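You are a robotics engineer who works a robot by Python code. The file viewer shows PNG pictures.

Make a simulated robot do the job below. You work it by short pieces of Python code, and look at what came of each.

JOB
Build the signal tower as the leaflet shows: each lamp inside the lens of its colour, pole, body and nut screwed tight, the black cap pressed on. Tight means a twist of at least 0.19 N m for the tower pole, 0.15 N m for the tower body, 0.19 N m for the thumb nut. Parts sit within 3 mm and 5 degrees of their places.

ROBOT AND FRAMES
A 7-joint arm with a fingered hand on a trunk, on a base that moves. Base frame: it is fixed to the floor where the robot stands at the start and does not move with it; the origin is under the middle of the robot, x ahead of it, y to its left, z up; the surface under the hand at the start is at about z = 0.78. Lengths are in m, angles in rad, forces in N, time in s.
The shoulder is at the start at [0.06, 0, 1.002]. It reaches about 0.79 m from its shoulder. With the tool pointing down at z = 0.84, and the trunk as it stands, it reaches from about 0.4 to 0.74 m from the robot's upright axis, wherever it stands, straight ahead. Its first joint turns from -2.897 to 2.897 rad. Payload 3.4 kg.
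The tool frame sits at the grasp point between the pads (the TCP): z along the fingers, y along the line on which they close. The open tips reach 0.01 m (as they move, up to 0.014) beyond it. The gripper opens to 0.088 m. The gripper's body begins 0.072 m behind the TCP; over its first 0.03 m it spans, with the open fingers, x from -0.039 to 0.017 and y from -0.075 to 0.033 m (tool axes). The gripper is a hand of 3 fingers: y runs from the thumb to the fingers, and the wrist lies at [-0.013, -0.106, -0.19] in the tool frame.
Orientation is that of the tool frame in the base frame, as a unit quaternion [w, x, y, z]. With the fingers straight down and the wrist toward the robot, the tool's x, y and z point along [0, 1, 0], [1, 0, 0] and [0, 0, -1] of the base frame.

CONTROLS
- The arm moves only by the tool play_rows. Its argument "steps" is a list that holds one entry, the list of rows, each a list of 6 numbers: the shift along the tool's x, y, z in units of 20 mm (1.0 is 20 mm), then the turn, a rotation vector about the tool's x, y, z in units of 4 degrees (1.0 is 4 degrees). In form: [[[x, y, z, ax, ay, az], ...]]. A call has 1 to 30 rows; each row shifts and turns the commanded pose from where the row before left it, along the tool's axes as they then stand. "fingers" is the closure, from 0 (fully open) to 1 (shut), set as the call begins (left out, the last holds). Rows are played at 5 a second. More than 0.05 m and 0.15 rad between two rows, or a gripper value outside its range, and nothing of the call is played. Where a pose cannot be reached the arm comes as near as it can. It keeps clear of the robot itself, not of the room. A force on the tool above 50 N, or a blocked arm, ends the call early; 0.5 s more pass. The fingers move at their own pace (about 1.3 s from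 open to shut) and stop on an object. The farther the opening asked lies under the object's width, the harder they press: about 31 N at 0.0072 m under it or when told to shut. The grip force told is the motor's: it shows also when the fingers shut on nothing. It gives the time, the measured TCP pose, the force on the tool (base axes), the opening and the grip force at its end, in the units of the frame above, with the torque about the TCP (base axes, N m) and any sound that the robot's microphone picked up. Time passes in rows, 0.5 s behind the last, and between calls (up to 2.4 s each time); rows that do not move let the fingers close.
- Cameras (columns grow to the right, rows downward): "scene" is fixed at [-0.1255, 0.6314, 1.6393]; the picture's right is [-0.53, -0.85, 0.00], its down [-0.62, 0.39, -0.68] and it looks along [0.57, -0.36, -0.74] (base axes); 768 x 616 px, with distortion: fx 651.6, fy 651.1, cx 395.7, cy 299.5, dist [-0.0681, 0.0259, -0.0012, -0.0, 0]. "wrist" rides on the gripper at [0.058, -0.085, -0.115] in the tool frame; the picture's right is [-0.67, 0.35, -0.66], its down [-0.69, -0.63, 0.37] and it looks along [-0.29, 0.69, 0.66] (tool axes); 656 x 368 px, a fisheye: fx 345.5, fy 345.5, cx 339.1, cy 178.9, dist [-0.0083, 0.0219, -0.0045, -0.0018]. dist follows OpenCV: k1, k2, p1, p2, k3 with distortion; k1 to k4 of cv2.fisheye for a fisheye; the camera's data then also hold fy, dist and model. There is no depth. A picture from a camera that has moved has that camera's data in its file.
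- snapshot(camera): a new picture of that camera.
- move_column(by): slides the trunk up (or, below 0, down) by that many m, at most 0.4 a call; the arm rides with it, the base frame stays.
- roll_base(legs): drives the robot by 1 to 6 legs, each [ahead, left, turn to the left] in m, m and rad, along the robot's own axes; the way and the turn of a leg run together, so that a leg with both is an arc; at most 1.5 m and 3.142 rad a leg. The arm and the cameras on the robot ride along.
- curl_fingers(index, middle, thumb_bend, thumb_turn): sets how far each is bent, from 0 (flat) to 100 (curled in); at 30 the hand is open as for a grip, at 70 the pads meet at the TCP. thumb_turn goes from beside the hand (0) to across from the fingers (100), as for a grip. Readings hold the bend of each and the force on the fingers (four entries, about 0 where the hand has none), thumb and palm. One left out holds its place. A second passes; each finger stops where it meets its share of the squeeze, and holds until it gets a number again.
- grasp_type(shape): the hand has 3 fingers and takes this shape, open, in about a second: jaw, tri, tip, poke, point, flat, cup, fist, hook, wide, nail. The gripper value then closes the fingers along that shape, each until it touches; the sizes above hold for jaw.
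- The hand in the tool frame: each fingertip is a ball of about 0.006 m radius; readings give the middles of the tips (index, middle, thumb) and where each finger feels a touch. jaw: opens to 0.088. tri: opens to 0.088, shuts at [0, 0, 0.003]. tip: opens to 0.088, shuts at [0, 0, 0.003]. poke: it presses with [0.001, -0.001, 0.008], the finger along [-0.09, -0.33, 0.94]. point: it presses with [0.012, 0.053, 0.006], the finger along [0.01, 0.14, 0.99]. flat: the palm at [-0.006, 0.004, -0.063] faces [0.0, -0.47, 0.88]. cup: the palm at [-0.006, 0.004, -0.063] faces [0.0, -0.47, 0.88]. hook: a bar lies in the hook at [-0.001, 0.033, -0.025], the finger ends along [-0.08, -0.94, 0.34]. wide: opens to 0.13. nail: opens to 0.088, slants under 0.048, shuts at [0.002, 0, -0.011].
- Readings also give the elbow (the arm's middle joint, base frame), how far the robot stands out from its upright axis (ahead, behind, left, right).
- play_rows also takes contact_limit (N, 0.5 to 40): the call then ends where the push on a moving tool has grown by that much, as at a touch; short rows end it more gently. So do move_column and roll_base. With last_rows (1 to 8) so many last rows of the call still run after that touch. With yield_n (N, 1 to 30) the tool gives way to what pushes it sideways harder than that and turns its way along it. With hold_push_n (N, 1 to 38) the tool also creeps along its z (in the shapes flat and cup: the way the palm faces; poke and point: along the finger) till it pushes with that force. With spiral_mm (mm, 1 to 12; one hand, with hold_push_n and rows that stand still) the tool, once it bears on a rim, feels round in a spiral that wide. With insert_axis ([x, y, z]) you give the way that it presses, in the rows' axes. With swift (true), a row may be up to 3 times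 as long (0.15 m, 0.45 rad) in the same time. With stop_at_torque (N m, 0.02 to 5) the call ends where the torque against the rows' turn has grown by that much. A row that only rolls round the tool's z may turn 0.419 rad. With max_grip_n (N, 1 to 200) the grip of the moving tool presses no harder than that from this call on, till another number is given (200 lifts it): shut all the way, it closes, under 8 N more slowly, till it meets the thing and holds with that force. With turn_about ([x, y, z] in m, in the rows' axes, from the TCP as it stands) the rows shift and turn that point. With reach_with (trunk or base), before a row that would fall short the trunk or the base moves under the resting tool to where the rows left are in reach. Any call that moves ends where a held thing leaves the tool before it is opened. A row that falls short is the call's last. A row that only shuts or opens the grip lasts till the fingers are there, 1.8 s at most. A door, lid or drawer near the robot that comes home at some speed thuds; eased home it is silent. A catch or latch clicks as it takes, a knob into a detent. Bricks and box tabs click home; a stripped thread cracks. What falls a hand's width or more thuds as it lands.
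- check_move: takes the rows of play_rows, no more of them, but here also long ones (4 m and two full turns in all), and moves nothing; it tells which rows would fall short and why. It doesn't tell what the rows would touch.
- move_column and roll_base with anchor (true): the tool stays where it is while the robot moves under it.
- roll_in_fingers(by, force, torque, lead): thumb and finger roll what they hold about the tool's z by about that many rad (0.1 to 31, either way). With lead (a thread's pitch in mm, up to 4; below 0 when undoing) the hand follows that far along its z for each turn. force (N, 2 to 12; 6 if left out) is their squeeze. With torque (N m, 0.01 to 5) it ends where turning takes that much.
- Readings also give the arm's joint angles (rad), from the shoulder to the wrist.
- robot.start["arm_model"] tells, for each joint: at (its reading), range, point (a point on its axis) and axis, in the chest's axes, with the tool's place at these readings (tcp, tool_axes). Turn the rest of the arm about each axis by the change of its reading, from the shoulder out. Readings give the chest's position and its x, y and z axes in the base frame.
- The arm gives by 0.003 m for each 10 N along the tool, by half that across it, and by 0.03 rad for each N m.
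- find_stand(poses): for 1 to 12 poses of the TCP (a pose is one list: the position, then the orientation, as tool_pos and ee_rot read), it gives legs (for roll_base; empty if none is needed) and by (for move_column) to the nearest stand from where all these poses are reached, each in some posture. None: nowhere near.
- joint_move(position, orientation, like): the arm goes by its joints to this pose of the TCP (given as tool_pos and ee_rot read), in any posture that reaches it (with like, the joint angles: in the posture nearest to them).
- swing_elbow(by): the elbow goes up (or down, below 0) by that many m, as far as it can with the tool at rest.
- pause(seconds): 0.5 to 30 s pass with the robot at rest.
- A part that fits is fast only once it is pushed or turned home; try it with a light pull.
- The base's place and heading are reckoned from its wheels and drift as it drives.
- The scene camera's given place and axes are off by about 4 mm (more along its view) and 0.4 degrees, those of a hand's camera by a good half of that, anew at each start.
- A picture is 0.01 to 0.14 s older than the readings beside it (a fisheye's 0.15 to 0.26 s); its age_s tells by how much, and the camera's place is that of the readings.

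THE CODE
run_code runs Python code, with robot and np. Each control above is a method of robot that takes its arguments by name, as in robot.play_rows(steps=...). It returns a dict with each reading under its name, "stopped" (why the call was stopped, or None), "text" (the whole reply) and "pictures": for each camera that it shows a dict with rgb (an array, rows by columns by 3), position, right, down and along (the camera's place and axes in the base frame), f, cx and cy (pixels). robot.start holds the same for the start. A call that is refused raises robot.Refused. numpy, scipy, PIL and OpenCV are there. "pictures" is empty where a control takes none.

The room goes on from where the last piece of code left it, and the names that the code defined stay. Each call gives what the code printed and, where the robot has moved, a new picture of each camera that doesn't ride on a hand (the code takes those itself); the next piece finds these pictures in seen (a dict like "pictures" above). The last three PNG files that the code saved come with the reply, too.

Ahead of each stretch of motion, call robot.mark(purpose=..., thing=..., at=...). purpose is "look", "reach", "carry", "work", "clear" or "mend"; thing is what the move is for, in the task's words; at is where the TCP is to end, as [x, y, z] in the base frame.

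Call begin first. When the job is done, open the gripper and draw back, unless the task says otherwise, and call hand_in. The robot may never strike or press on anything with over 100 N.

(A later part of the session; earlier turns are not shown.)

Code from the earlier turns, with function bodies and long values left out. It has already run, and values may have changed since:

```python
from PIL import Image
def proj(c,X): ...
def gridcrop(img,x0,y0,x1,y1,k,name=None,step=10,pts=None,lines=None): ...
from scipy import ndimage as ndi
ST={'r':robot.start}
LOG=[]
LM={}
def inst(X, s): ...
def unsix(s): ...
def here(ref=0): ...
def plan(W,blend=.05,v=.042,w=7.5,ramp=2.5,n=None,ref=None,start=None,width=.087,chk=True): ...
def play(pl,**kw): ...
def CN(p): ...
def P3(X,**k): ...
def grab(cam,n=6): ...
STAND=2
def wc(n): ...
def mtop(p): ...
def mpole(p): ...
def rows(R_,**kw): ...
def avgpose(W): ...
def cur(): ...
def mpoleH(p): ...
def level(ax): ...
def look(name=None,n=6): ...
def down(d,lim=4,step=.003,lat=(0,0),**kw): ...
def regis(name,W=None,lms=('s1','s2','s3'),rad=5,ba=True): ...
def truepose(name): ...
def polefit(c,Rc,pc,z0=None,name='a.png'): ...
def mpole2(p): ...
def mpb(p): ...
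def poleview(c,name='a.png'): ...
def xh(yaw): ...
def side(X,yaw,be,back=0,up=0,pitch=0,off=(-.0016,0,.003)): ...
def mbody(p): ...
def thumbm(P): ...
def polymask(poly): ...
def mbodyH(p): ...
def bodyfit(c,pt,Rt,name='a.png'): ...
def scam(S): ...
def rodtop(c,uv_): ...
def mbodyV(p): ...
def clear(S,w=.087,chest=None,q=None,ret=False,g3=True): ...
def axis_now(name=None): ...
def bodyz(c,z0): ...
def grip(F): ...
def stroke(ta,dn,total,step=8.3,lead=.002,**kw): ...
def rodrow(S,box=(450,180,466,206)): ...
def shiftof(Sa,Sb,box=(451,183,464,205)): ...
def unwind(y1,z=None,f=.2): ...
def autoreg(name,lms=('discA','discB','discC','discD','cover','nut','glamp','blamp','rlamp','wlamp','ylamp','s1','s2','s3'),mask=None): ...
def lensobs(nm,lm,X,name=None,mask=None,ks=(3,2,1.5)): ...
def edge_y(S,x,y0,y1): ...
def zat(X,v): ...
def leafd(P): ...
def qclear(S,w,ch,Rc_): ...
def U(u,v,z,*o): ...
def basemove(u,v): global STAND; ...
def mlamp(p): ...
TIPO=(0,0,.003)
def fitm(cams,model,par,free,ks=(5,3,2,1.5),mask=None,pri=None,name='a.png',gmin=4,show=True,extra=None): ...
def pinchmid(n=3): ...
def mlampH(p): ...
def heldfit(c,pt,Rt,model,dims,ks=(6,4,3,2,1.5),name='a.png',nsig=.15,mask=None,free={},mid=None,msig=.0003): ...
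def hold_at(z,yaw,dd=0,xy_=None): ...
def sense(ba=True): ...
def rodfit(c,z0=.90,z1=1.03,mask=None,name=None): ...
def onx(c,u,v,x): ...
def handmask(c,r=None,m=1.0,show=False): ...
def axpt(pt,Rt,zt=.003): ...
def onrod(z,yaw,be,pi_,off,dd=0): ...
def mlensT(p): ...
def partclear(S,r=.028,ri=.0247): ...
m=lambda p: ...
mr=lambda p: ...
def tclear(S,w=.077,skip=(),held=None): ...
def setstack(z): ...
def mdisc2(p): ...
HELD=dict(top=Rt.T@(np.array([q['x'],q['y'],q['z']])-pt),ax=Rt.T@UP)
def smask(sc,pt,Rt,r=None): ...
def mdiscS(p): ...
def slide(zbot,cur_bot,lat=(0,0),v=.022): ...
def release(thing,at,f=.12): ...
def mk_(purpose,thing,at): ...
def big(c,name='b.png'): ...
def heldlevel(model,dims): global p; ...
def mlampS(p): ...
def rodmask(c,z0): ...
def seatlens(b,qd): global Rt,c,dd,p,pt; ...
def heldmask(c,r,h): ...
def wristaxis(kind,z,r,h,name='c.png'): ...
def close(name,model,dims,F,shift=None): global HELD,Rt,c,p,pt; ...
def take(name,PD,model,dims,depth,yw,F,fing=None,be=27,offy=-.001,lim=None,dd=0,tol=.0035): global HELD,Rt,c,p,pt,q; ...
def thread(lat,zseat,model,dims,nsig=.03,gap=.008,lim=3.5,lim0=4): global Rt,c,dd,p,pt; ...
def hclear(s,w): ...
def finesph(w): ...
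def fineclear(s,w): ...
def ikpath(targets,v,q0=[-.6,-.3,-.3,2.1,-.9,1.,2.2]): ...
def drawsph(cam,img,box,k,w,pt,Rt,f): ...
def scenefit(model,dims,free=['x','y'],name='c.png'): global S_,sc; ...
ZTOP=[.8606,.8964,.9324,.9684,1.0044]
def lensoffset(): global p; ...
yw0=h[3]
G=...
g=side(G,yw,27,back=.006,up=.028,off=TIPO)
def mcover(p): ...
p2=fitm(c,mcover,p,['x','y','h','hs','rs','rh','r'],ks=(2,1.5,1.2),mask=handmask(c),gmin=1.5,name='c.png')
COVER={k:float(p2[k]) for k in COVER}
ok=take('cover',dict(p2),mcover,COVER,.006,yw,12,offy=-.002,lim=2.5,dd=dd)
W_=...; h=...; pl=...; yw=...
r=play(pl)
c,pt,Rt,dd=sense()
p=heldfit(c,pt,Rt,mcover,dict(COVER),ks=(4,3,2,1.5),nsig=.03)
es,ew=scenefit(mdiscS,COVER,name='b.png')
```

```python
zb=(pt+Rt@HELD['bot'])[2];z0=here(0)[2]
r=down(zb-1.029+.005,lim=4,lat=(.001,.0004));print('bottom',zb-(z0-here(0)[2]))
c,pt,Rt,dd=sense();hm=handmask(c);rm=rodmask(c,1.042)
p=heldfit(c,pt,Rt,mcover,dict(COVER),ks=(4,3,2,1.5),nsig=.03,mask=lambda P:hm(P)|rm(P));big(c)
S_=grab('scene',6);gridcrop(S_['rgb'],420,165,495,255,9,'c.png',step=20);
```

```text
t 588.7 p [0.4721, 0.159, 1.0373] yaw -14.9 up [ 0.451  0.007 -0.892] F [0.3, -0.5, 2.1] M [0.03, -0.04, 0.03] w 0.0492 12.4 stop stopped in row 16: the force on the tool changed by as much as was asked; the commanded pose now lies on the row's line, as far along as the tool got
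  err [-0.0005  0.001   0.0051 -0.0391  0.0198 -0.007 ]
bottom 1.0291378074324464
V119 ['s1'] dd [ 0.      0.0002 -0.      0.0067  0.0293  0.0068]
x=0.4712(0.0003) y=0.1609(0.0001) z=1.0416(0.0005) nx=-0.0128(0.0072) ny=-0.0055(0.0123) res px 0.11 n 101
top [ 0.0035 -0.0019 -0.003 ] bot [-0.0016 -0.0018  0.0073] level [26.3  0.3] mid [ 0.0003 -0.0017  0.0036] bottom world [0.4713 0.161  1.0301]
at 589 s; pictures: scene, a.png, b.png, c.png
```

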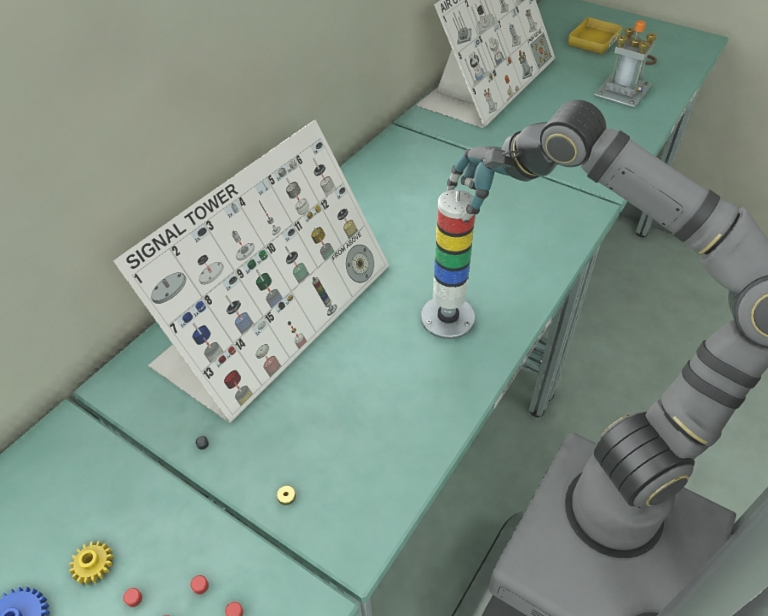

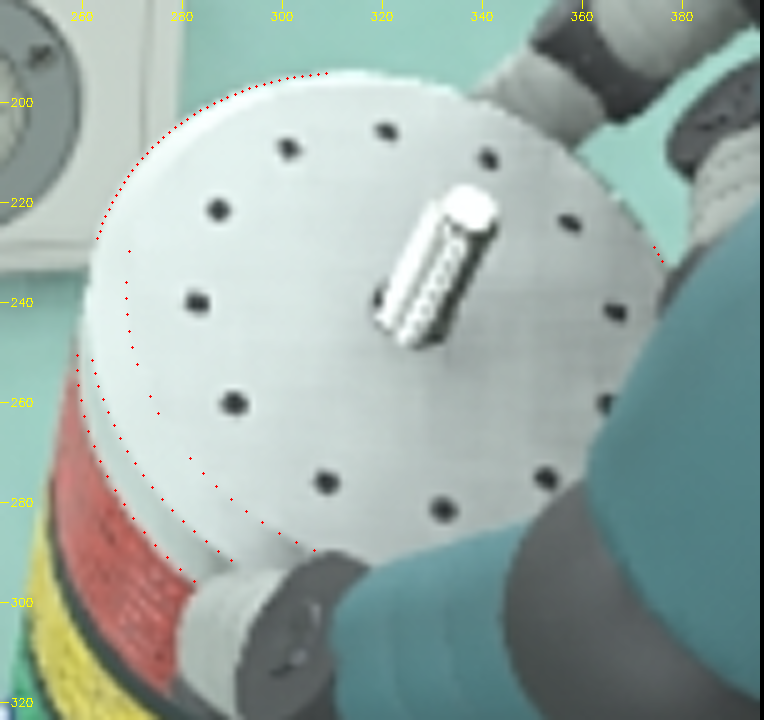

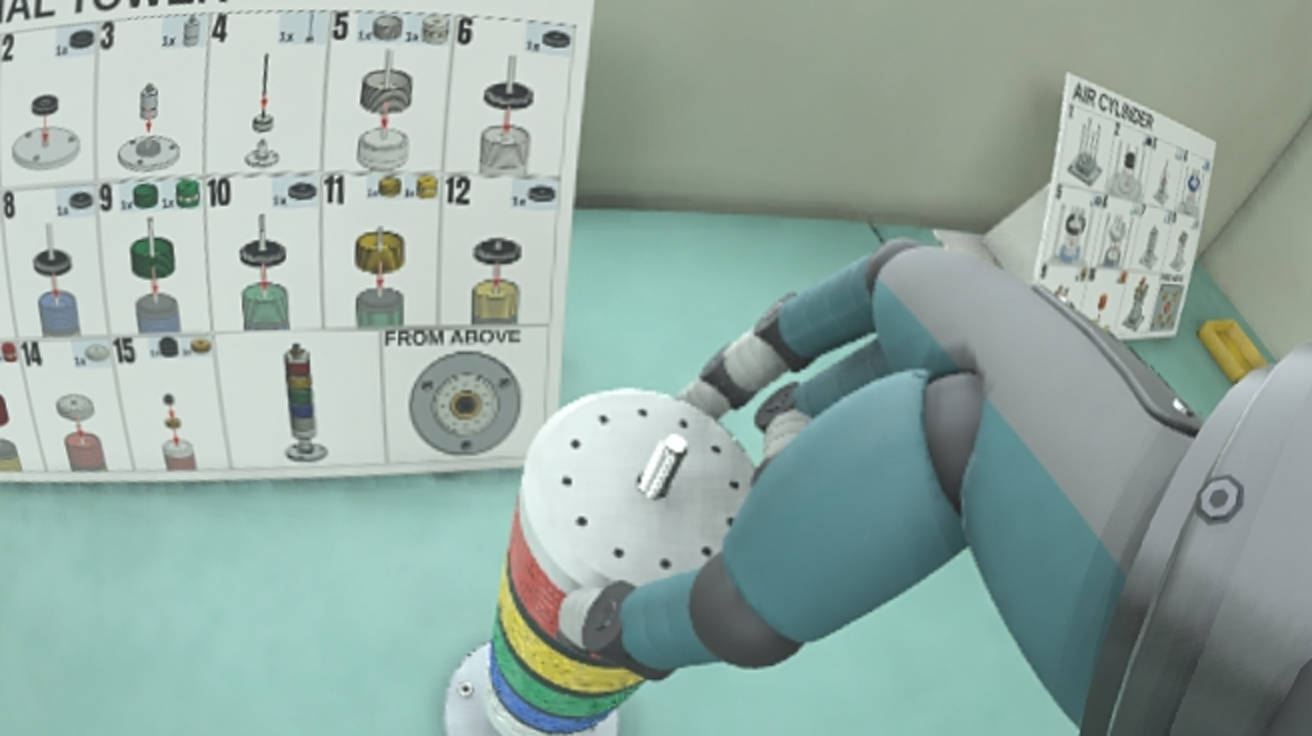

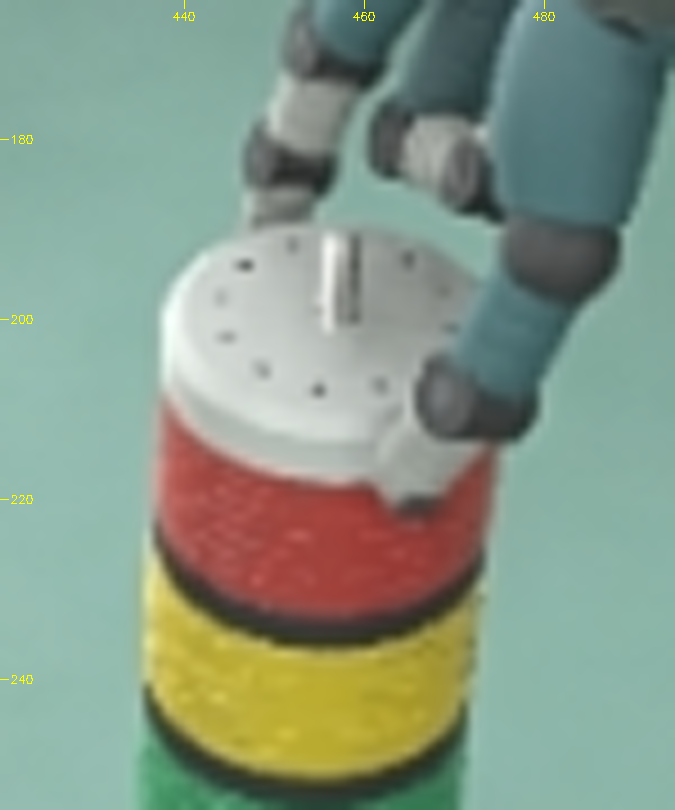

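```python
for l in LOG:
    t=l.get('text','')
    if 'rolled' in t: print(l['time_s'],[x for x in t.split('\n') if 'roll' in x or 'stop' in x][:3],l['tool_pos'],l['grip_width'])
c_=wc('V74');X=inst(LM['stud'],4);zs=np.arange(1.030,1.060,.0001);g_=c_['rgb'].astype(float).mean(2)
d_=X[:2]-c_['position'][:2];d_/=np.linalg.norm(d_);prof=[]
for off in(-.0012,0,.0012):
    P=np.c_[np.tile(X[:2]-d_*.0028+off*np.array([-d_[1],d_[0]]),(len(zs),1)),zs];u_=proj(c_,P);prof.append(ndi.map_coordinates(g_,[u_[:,1],u_[:,0]],order=1))
for pr in prof:
    s_=pr[70:250]-ndi.gaussian_filter1d(pr,10)[70:250];F_=np.abs(np.fft.rfft(s_*np.hanning(len(s_)),8192));f_=np.fft.rfftfreq(8192,.1);k=np.argmax(F_*(f_>.3));print('pitch mm',1/f_[k])
gridcrop(c_['rgb'],390,0,465,90,9,'a.png',step=20);
```

```text
73.7 ['fingers rolled: 9.372'] [0.4741, 0.161, 0.8266] 0.0283
98.1 ['fingers rolled: 7.906', 'stopped: the twist at the wrist rose to the torque asked for'] [0.4733, 0.162, 0.8241] 0.0283
191.2 ['fingers rolled: 10.524', 'stopped: the grip shut on nothing'] [0.4742, 0.1588, 1.0531] 0.0001
pitch mm 0.9917675544794189
pitch mm 0.9965936739659368
pitch mm 0.9953827460510328
at 589 s; pictures: a.png
```

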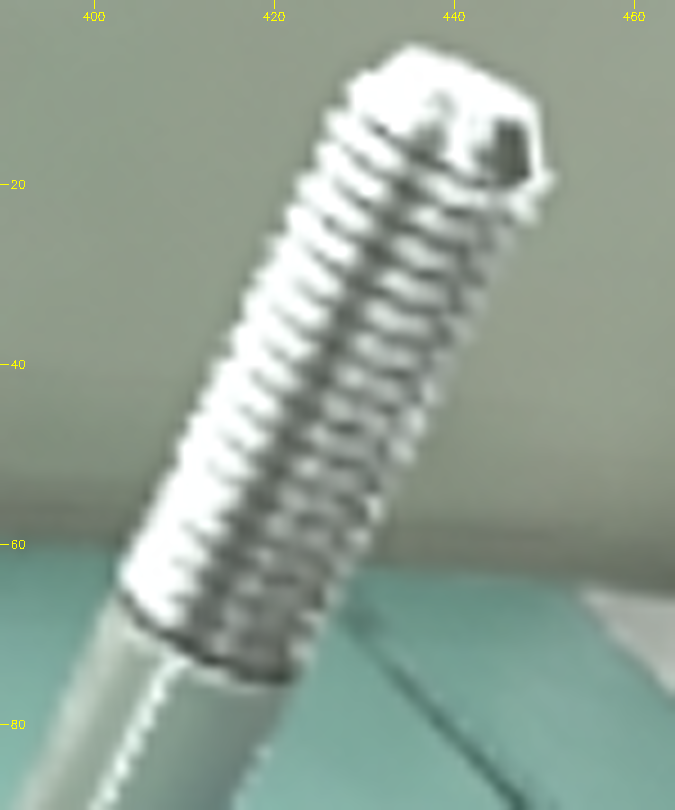

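```python
ZTOP.append(1.0416);setstack(1.0416);h=here(0);yw0=h[3];yw=55
G=inst(LM['nut'],STAND);G[2]=.7875
g=side(G,yw,0,up=.028,off=TIPO)
W_=[h+np.r_[-.012*xh(yw0)+[0,0,.05],0,-2,0],np.r_[.40,.25,1.085,12,16,0],np.r_[g[:2]+[.01,-.05],.88,g[3:]],g]
pl=plan(W_+[side(G,yw,0,off=TIPO)],blend=[.025,.06,.05,.01],v=.042,width=.077);tclear(pl[0],skip=['nut'])
for k in range(6):print(k,fineclear(pl[0][k],.077))
```

```text
clear {'tower': (0.027, 2, 6), 'stack': (0.011, 0, 9)} ikerr 0.0000 j6 0.43 q [-0.61  0.24 -0.01  1.83 -0.1   0.43  0.15]
18 rows; every row is in reach
fingertips at the last pose, as now bent (base frame): [[0.334, 0.571, 0.788], [0.322, 0.541, 0.84], [0.299, 0.521, 0.789]]
parts {}
0 stack 0.007(16) rod 0.014(15) plate 0.248 leaf 0.231(0)
1 stack 0.028(16) rod 0.036(15) plate 0.275 leaf 0.248(0)
2 stack 0.037(0) rod 0.030(0) plate 0.285 leaf 0.257(0)
3 stack 0.037(0) rod 0.038(0) plate 0.287 leaf 0.260(0)
4 stack 0.052(0) rod 0.060(11) plate 0.286 leaf 0.263(0)
5 stack 0.073(11) rod 0.084(11) plate 0.282 leaf 0.261(0)
at 589 s; pictures: scene
```

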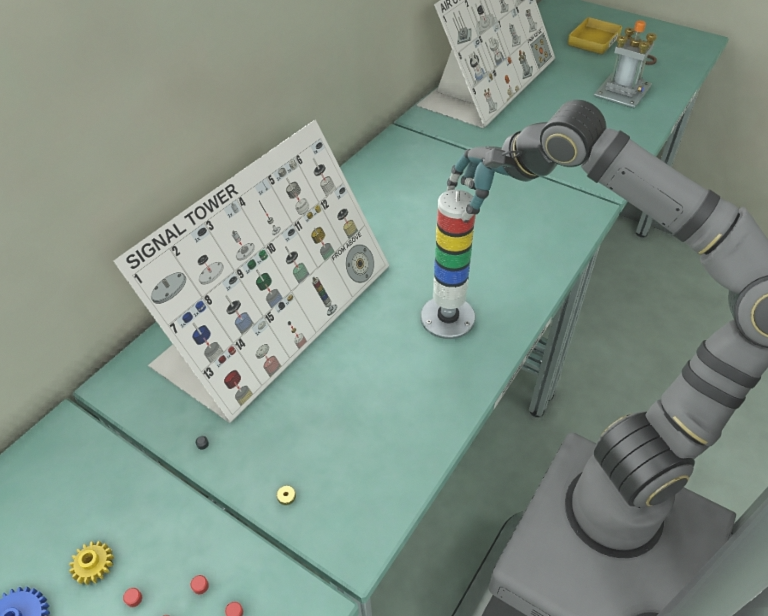

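```python
release('white cover',W_[0])
mk_('reach','thumb nut',side(G,yw,0,off=TIPO))
r=play(plan(W_,blend=[.025,.06,.05],v=.042,chk=False));print(r['joint angles'])
c,pt,Rt,dd=sense()
def mnut(p):
    C,N=CN(p);N=N/np.linalg.norm(N)
    return [(C,N,p['r'],0,(75,285)),(C,N,p['r']-.0005,0,(-60,60)),(C,N,p['r'],-p['h'],(-70,70)),(C,N,p['rh'],0,'all')]
NUT=dict(r=.013,h=.0077,rh=.0035)
p=fitm(c,mnut,P3(inst(LM['nut'],STAND),**NUT),['x','y'],mask=handmask(c),gmin=2,name=None);print(inst(LM['nut'],STAND))
p2=fitm(c,mnut,p,['x','y','r','h','rh'],mask=handmask(c),gmin=2,ks=(2,1.5))
big(c)
```

```text
t 590.3 p [0.4723, 0.1592, 1.0368] yaw -14.9 up [ 0.451  0.007 -0.892] F [0.2, 0.6, 0.4] M [0.0, 0.01, 0.02] w 0.0792 0.0 stop None
t 595.5 p [0.3164, 0.547, 0.8194] yaw 55.1 up [ 0.004  0.001 -1.   ] F [-0.3, 1.3, 0.0] M [-0.01, 0.0, 0.01] w 0.0792 0.0 stop None
  err [-0.0018 -0.0003  0.0009  0.0868  0.253  -0.0406]
[-2.768, -0.379, -1.997, 1.794, -0.726, 0.621, 0.583]
V120 [] dd [-0. -0.  0.  0. -0. -0.]
x=0.3180(0.0001) y=0.5470(0.0001) res px 0.27 n 160
[0.3182 0.5473 0.7889]
x=0.3183(0.0001) y=0.5470(0.0001) r=0.0128(0.0001) h=0.0089(0.0003) rh=0.0035(0.0001) res px 0.18 n 159
at 596 s; pictures: scene, a.png, b.png
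```

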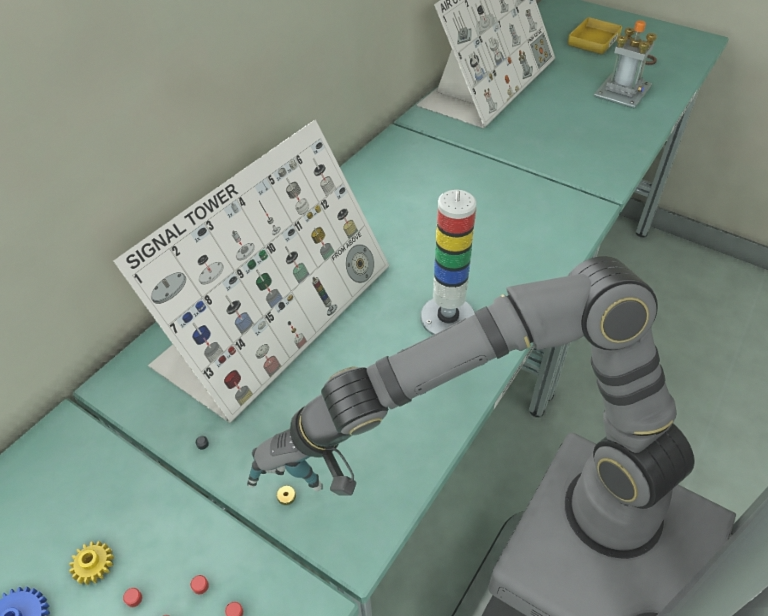

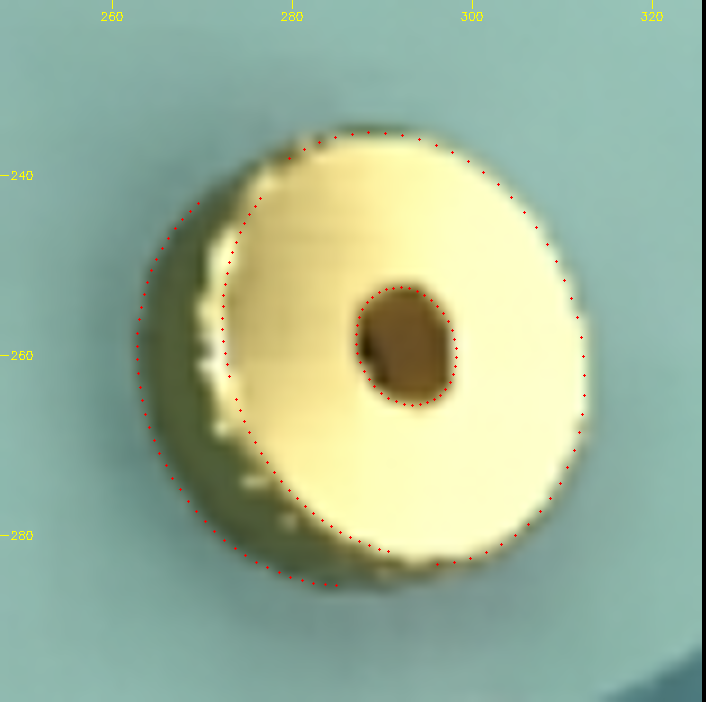

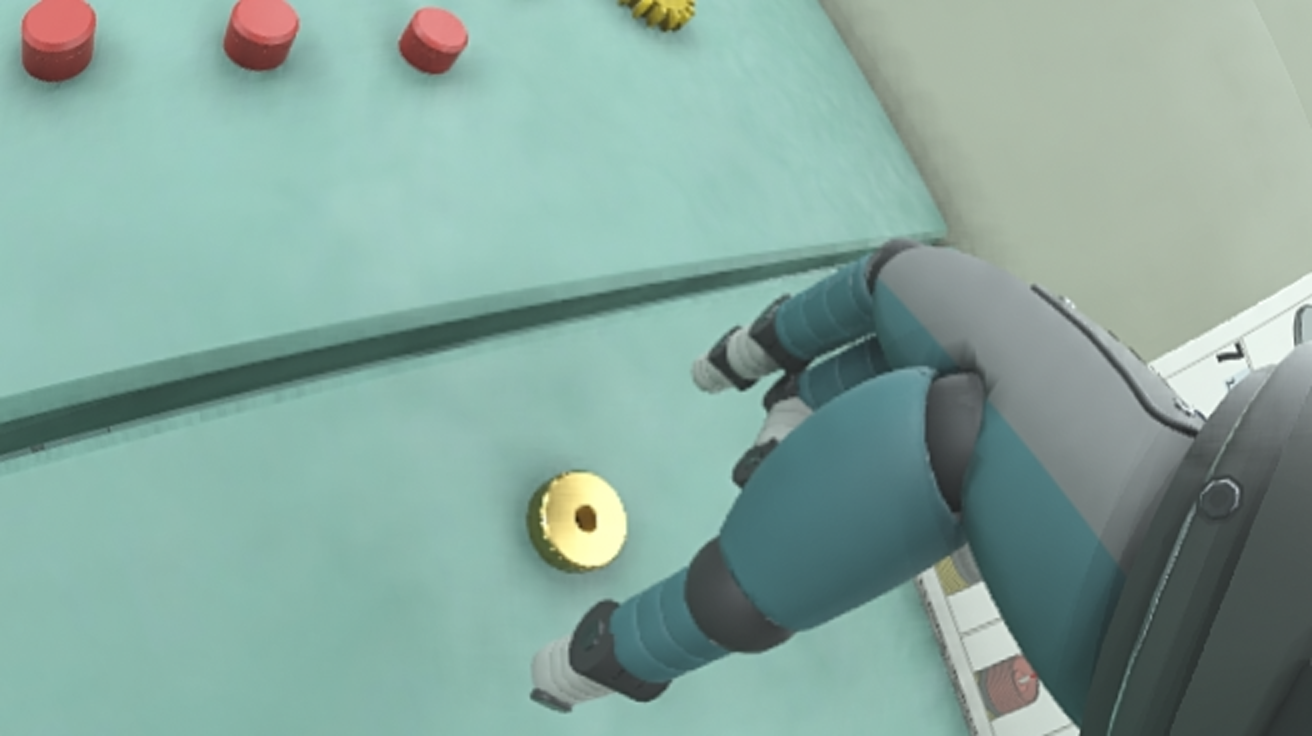

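```python
NUT=dict(r=.0128,h=.0089,rh=.0035)
PD=dict(p2,**NUT);PD=fitm(c,mnut,dict(PD,z=.7895),['x','y'],mask=handmask(c),gmin=2,ks=(2,1.5),name=None)
ok=take('nut',PD,mnut,NUT,.0024,yw,8,fing=.5,be=0,offy=-.001,lim=2.5,dd=dd)
if ok:heldlevel(mnut,NUT)
```

```text
x=0.3180(0.0001) y=0.5469(0.0001) res px 0.18 n 160
t 597.5 p [0.32, 0.5486, 0.7917] yaw 55.0 up [-0.005 -0.003 -1.   ] F [-0.1, 0.0, -0.5] M [0.01, 0.0, -0.02] w 0.0435 0.0 stop None
  err [ 0.0014  0.0009  0.0016 -0.0228 -0.2874  0.1495]
V121 [] dd [-0. -0.  0.  0. -0. -0.]
x=0.3180(0.0001) y=0.5473(0.0001) res px 0.21 n 160
in tool [ 0.0006 -0.0014  0.0038] lat 0.0003 dz -0.0008
t 599.4 p [0.32, 0.5488, 0.7915] yaw 55.0 up [-0.005 -0.003 -1.   ] F [0.5, 0.3, 0.3] M [0.0, 0.0, 0.01] w 0.0237 8.2 stop None
   [[-0.0002, 0.0172, 0.0018], [-0.0065, -0.0029, -0.045], [0.0005, -0.0162, 0.0024]] [7.3, 0.0, 0.0, 0.0, 7.3, 0.0] [[-0.0008, 0.0128, 0.0031], None, [0.0016, -0.0121, 0.0014]]
V122 [] dd [-0. -0.  0.  0. -0. -0.]
x=0.3195(0.0003) y=0.5483(0.0001) z=0.7888(0.0004) nx=-0.0661(0.0125) ny=0.0743(0.0222) res px 0.33 n 122
top [-0.0001  0.0002  0.0019] bot [-0.0009  0.      0.0107] level [ 5.3 -1.2] mid [0.0004 0.0003 0.0023] bottom world [0.3201 0.5477 0.7799]
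x=0.3197(0.0002) y=0.5480(0.0001) z=0.7892(0.0003) res px 0.23 n 121
{'top': array([-0.0005,  0.    ,  0.0015]), 'ax': array([-0.0048, -0.0019, -1.    ]), 'h': 0.0089, 'bot': array([-0.0005,  0.0001,  0.0104])}
at 599 s; pictures: scene, a.png, b.png
```

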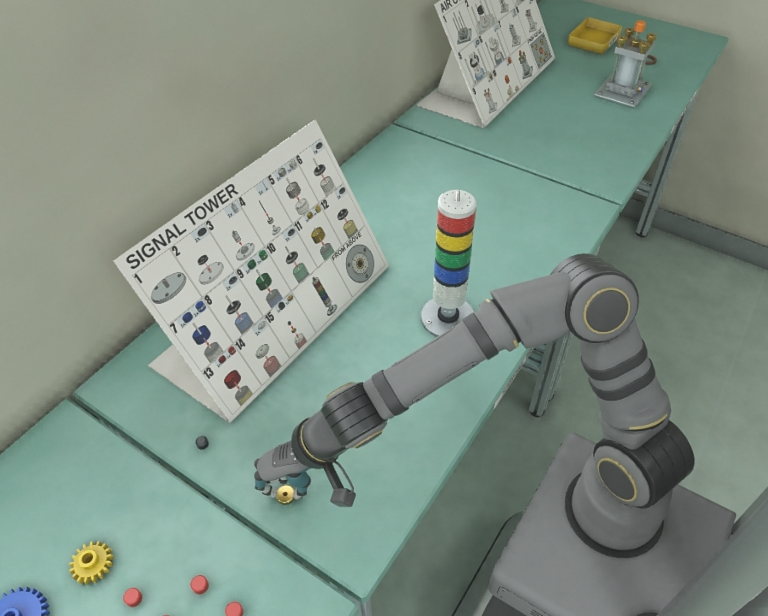

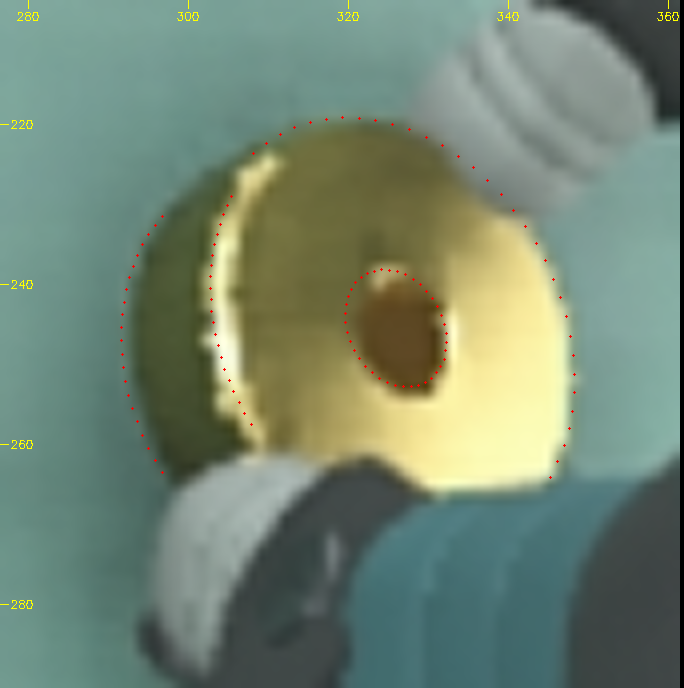

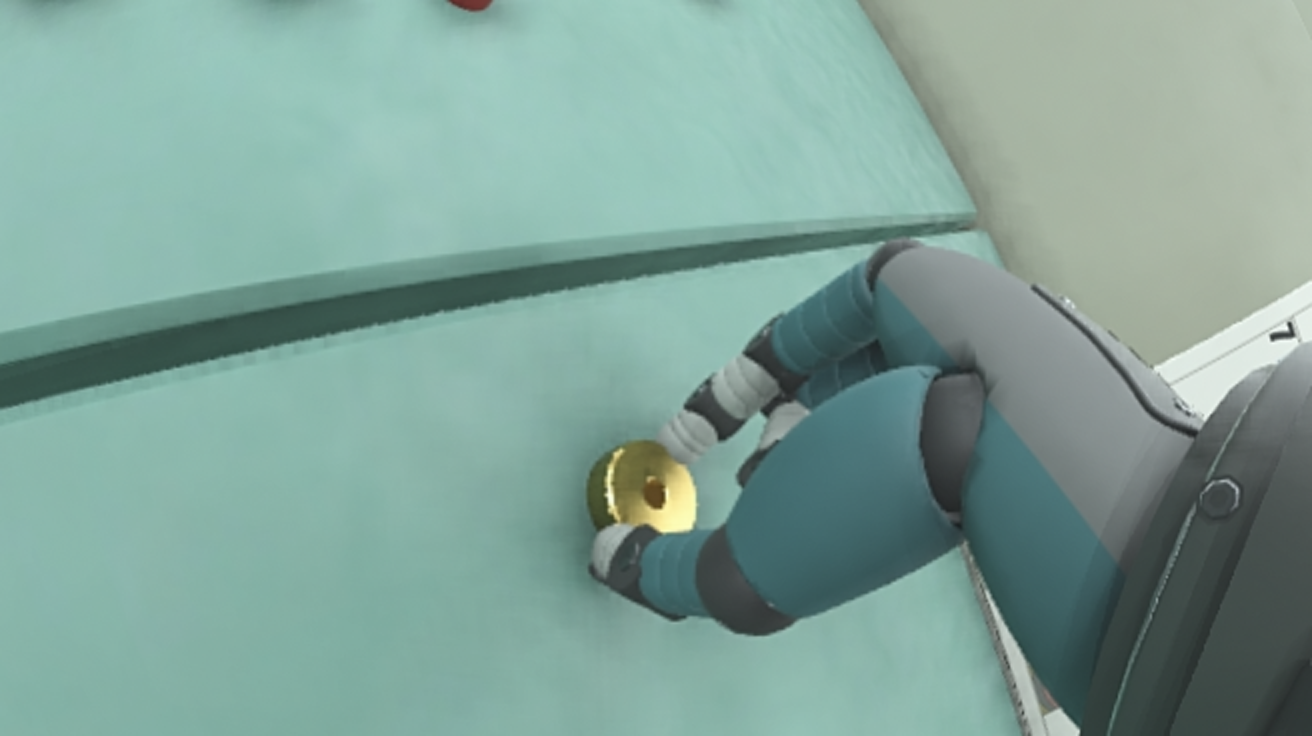

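```python
yw=58
mk_('carry','thumb nut',hold_at(1.057,yw))
h=here(0);c0=c
r=play(plan([h+[0,0,.025,0,0,0]],v=.012,ramp=2,chk=False));print(r['finger forces'],r.get('touch'))
c,pt,Rt,dd=sense()
p=heldfit(c,pt,Rt,mnut,dict(NUT),ks=(3,2,1.5),nsig=.01,name=None)
Image.fromarray(np.hstack([gridcrop(x['rgb'],280,205,365,285,7,None,step=20) for x in(c0,c)])).save('a.png')
a=hold_at(1.068,yw);h=here(0)
W_=[h+[0.003,-.01,.05,0,0,0],np.r_[a[:2]+(h[:2]-a[:2])*.3+[-.02,0],a[2]+.014,a[3:]],a+[0,0,.02,0,0,0],a]
pl=plan(W_,blend=[.04,.06,.02],v=.038,ramp=3,width=.03);partclear(pl[0],.013,.004);print(a)
```

```text
t 600.8 p [0.3192, 0.547, 0.8157] yaw 55.0 up [-0.004 -0.001 -1.   ] F [-0.5, 0.0, -0.4] M [0.0, 0.02, 0.0] w 0.0239 8.2 stop None
  err [-0.0001 -0.0012  0.      0.0207  0.0222 -0.0674]
[7.3, 0.0, 0.0, 0.0, 7.3, 0.0] [[-0.0012, 0.0132, 0.0023], None, [0.0001, -0.0118, 0.0024]]
V123 [] dd [-0. -0.  0.  0. -0. -0.]
x=0.3188(0.0002) y=0.5474(0.0001) z=0.8136(0.0003) nx=0.0086(0.0069) ny=-0.0024(0.0088) res px 0.19 n 124
top [-0.0004  0.0005  0.0017] bot [-0.0003  0.0005  0.0106] level [-0.8 -0.1] mid [-0.0001  0.0005  0.0023] bottom world [0.3187 0.5474 0.8047]
clear {'tower': (0.019, 17, 6), 'stack': (0.017, 17, 9), 'stack-arm': (0.061, 4, 24)} ikerr 0.0068 j6 0.94 q [-2.13 -1.08 -0.59  0.89 -1.42  2.01 -0.31]
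18 rows; every row is in reach
fingertips at the last pose, as now bent (base frame): [[0.48, 0.175, 1.074], [0.476, 0.155, 1.126], [0.463, 0.146, 1.075]]
part-rod clearance 0.0110 at row 16
[ 0.4702  0.1602  1.0786 58.     -0.7551 -0.147 ]
at 601 s; pictures: scene, a.png
```

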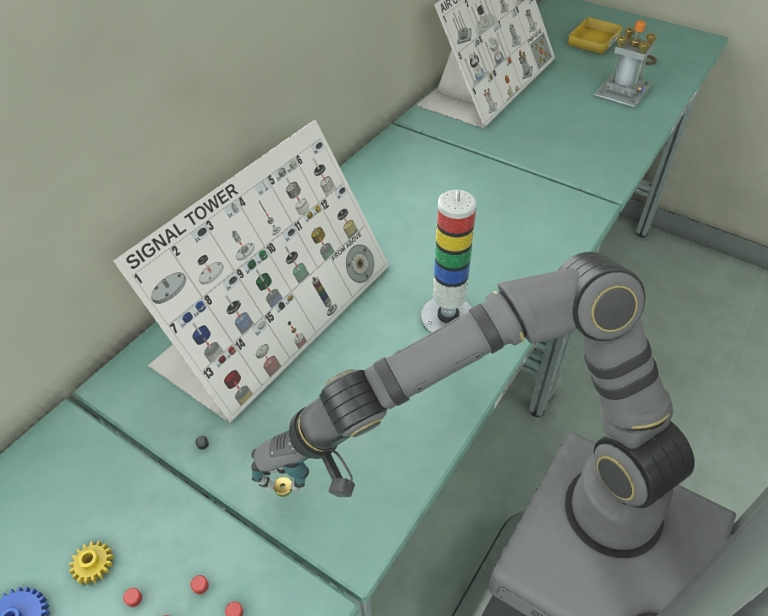

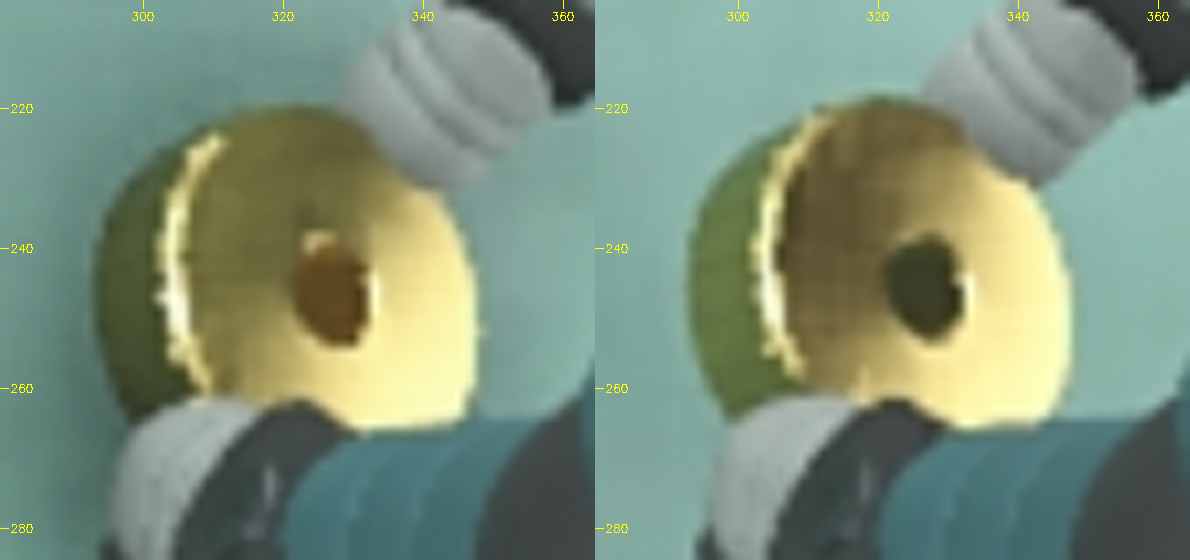

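```python
HELD['ax']=np.array([-.006,-.001,-1.]);HELD['bot']=HELD['top']-HELD['ax']*NUT['h']
a=hold_at(1.068,yw)
W_=[h+[0.003,-.01,.05,0,0,0],np.r_[a[:2]+(h[:2]-a[:2])*.3+[-.02,0],a[2]+.014,a[3:]],a+[0,0,.02,0,0,0],a]
r=play(plan(W_,blend=[.04,.06,.02],v=.036,ramp=3,chk=False));print(r['joint angles'],r['elbow'],r['chest position'])
c,pt,Rt,dd=sense()
p=heldfit(c,pt,Rt,mnut,dict(NUT),ks=(3,2,1.5),nsig=.015)
def mnutS(p):
    C,N=CN(p);N=N/np.linalg.norm(N);return [(C,N,p['r'],0,(90,270)),(C,N,p['r'],-p['h'],(-85,85)),(C,N,p['rh'],0,'all')]
es,ew=scenefit(mnutS,NUT,name='b.png');print(es,ew)
big(c,'c.png')
```

```text
t 605.7 p [0.472, 0.1587, 1.0769] yaw 57.7 up [-0.001  0.002 -1.   ] F [0.1, 0.4, 0.1] M [-0.01, 0.02, 0.03] w 0.0239 7.9 stop None
  err [ 0.0017 -0.0015 -0.0017 -0.2683  0.2656 -0.1992]
[-1.845, -0.782, -1.18, 0.864, -0.684, 1.742, -0.475] [0.2096, 0.0149, 1.0455] [0.0173, 0.1005, 0.853]
V124 ['s3'] dd [ 0.0002 -0.      0.0001 -0.0021 -0.0239 -0.0125]
x=0.4720(0.0002) y=0.1594(0.0001) z=1.0750(0.0003) nx=0.0198(0.0083) ny=-0.0008(0.0116) res px 0.24 n 126
top [-0.0004  0.0005  0.0014] bot [-0.0002  0.0004  0.0103] level [-1.1 -0.7] mid [0.0001 0.0006 0.0023] bottom world [0.4719 0.1594 1.0661]
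x=0.4715(0.0003) y=0.1594(0.0003) res px 0.12 n 96
offset scene lat -0.0000 along 0.0009 | wrist lat -0.0002 along 0.0014 z 1.0661
[ 0.0007 -0.0006] [ 0.001 -0.001]
at 606 s; pictures: scene, a.png, b.png, c.png
```

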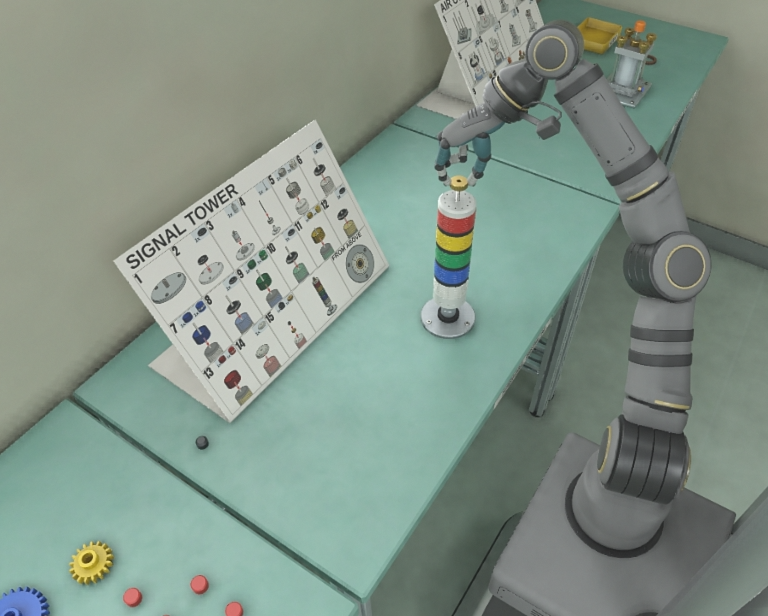

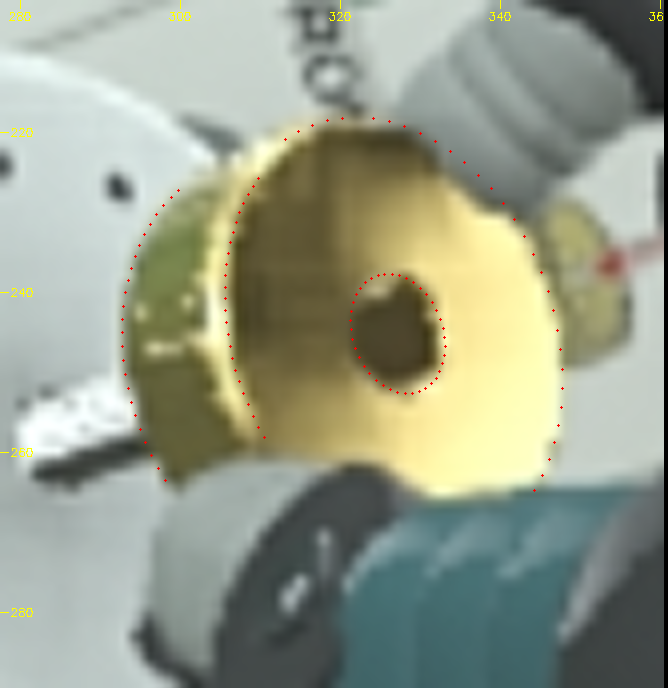

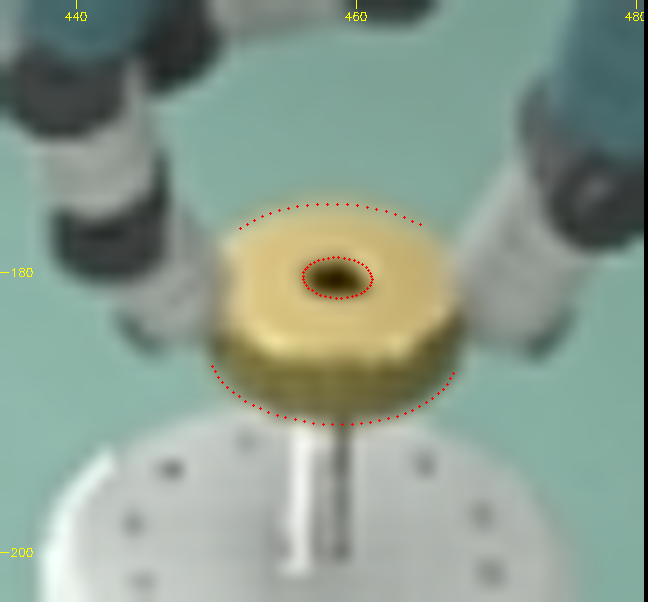

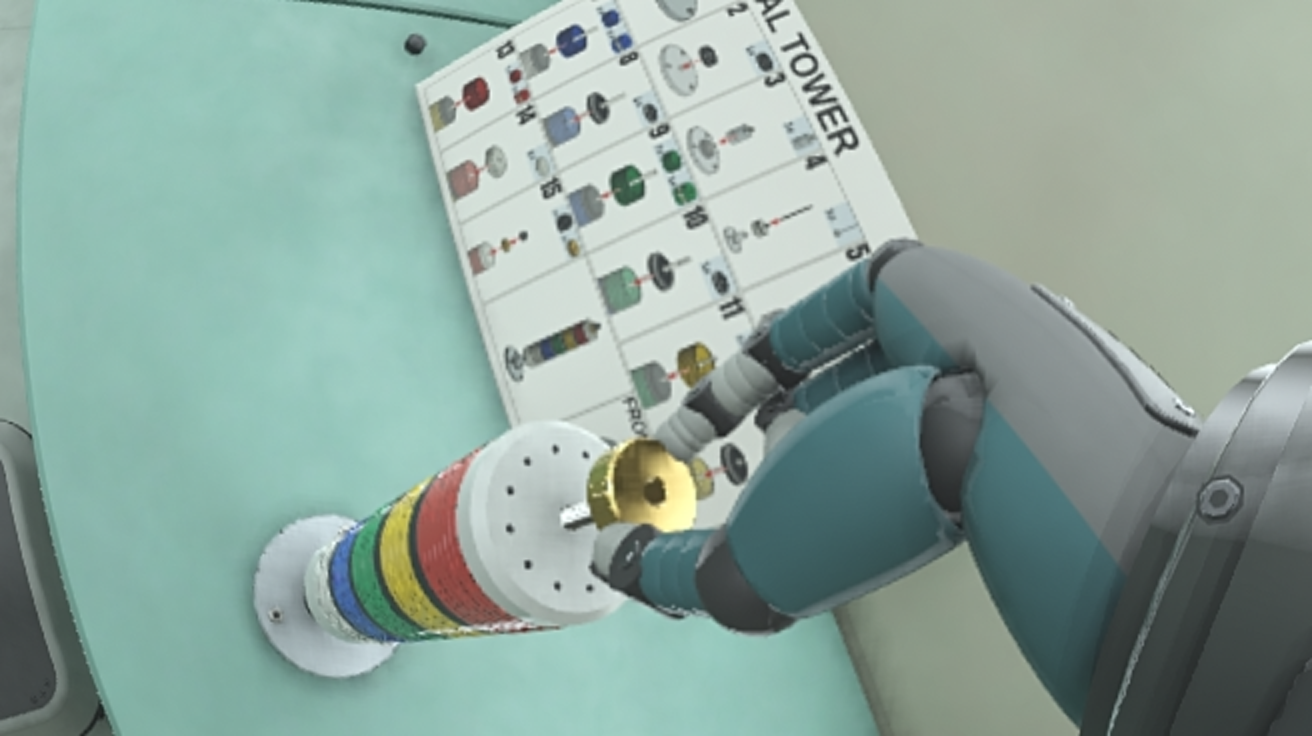

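```python
X=inst(LM['stud'],STAND);hm=handmask(c);em=heldmask(c,.013,.009)
mm=lambda p:mcover(p)[:5]+[('line',CN(p)[0]+[0,0,.001],CN(p)[0]+[0,0,.013],.003,s) for s in(1,-1)]
qc=fitm(c,mm,P3([X[0],X[1],1.0416],**COVER),['x','y','z'],ks=(3,2,1.5),mask=lambda P:hm(P)|em(P),gmin=2,name='a.png')
qc2=fitm(c,mm,P3([X[0],X[1],1.0416],**COVER),['x','y'],ks=(3,2,1.5),mask=lambda P:hm(P)|em(P),gmin=2,name=None)
b=pt+Rt@HELD['bot'];print('nut - cover',(b[:2]-[qc['x'],qc['y']]).round(4),(b[:2]-[qc2['x'],qc2['y']]).round(4),'gap',b[2]-qc['z'])
print(robot.check_move(steps=[[[0,0,.5,0,0,0]]+[[0,0,0,0,0,2.5]]*12])['text'][:300])
```

```text
x=0.4708(0.0001) y=0.1597(0.0001) z=1.0421(0.0003) res px 0.13 n 193
x=0.4710(0.0001) y=0.1598(0.0000) res px 0.14 n 193
nut - cover [ 0.0011 -0.0002] [ 0.0009 -0.0003] gap 0.02398985505034479
every row is in reach
fingertips at the last pose, as now bent (base frame): [[0.48, 0.145, 1.064], [0.464, 0.158, 1.116], [0.464, 0.174, 1.065]]
at 606 s; pictures: scene, a.png
```

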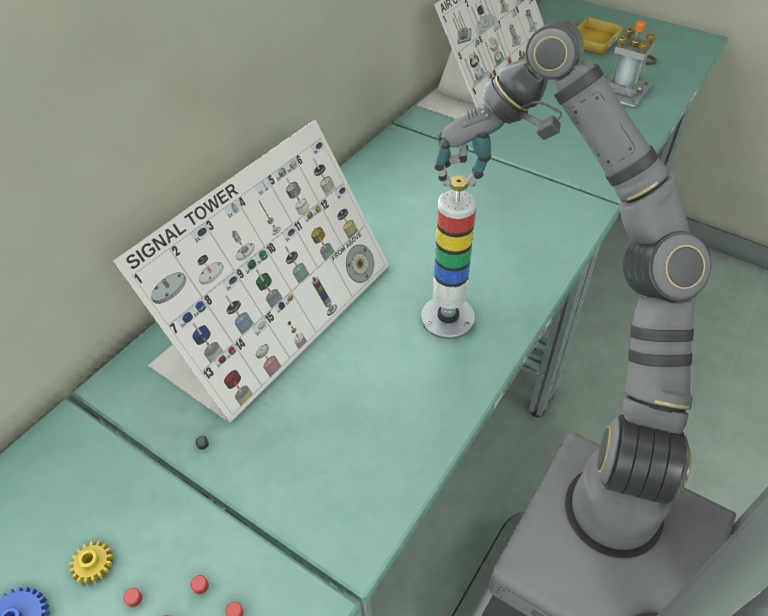

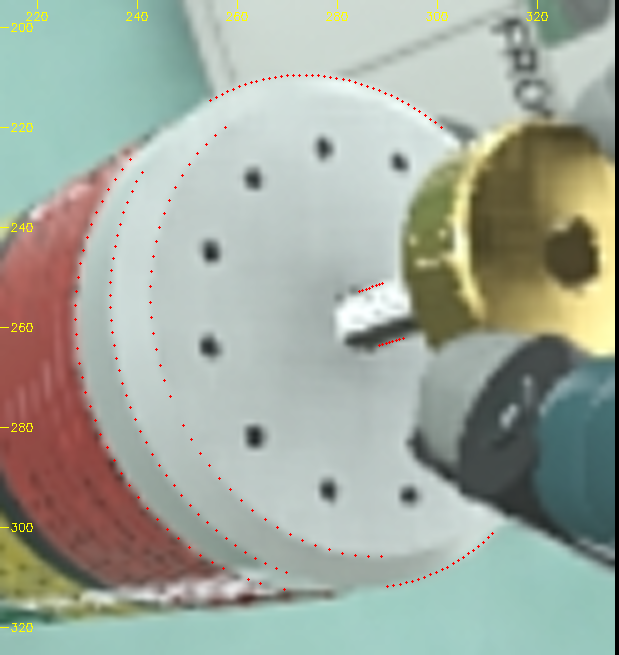

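```python
zb=b[2];z0=here(0)[2]
r=down(.02,lim=3,lat=(-.0009,.0005),step=.0025);print('bottom',zb-(z0-here(0)[2]))
def nutstate(name='a.png'):
    global c,pt,Rt,dd,p,qc
    c,pt,Rt,dd=sense();X=inst(LM['stud'],STAND);hm=handmask(c)
    p=heldfit(c,pt,Rt,mnut,dict(NUT),ks=(3,2,1.5),nsig=.03,name=name);em=heldmask(c,.013,.009)
    qc=fitm(c,lambda p:mcover(p)[:5],P3([X[0],X[1],1.0418],**COVER),['x','y','z'],ks=(3,2,1.5),mask=lambda P:hm(P)|em(P),gmin=2,name=None,pri=dict(z=.0005))
    b=pt+Rt@HELD['bot'];print('nut - cover',(b[:2]-[qc['x'],qc['y']]).round(4),'gap %.4f'%(b[2]-qc['z']))
    S_=grab('scene',6);Image.fromarray(gridcrop(S_['rgb'],430,160,490,225,12,None,step=20)).save('b.png')
nutstate()
```

```text
t 608.2 p [0.4702, 0.1614, 1.0568] yaw 57.7 up [-0.001  0.002 -1.   ] F [0.1, -0.8, -1.1] M [-0.01, 0.01, -0.04] w 0.024 8.0 stop None
  err [-0.0005  0.0017  0.0003  0.0482  0.0423  0.013 ]
bottom 1.0464063562628345
V125 ['s3'] dd [-0.0001  0.0001 -0.      0.0022  0.0128 -0.0039]
x=0.4705(0.0002) y=0.1604(0.0001) z=1.0557(0.0003) nx=0.0085(0.0089) ny=0.0058(0.0145) res px 0.21 n 126
top [-0.0006  0.0005  0.0012] bot [-0.0006  0.0004  0.0101] level [-0.4 -0.7] mid [-0.      0.0009  0.0025] bottom world [0.4704 0.1603 1.0468]
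x=0.4700(0.0001) y=0.1601(0.0001) z=1.0418(0.0003) res px 0.14 n 172
nut - cover [0.0003 0.0002] gap 0.0050
at 608 s; pictures: scene, a.png, b.png
```

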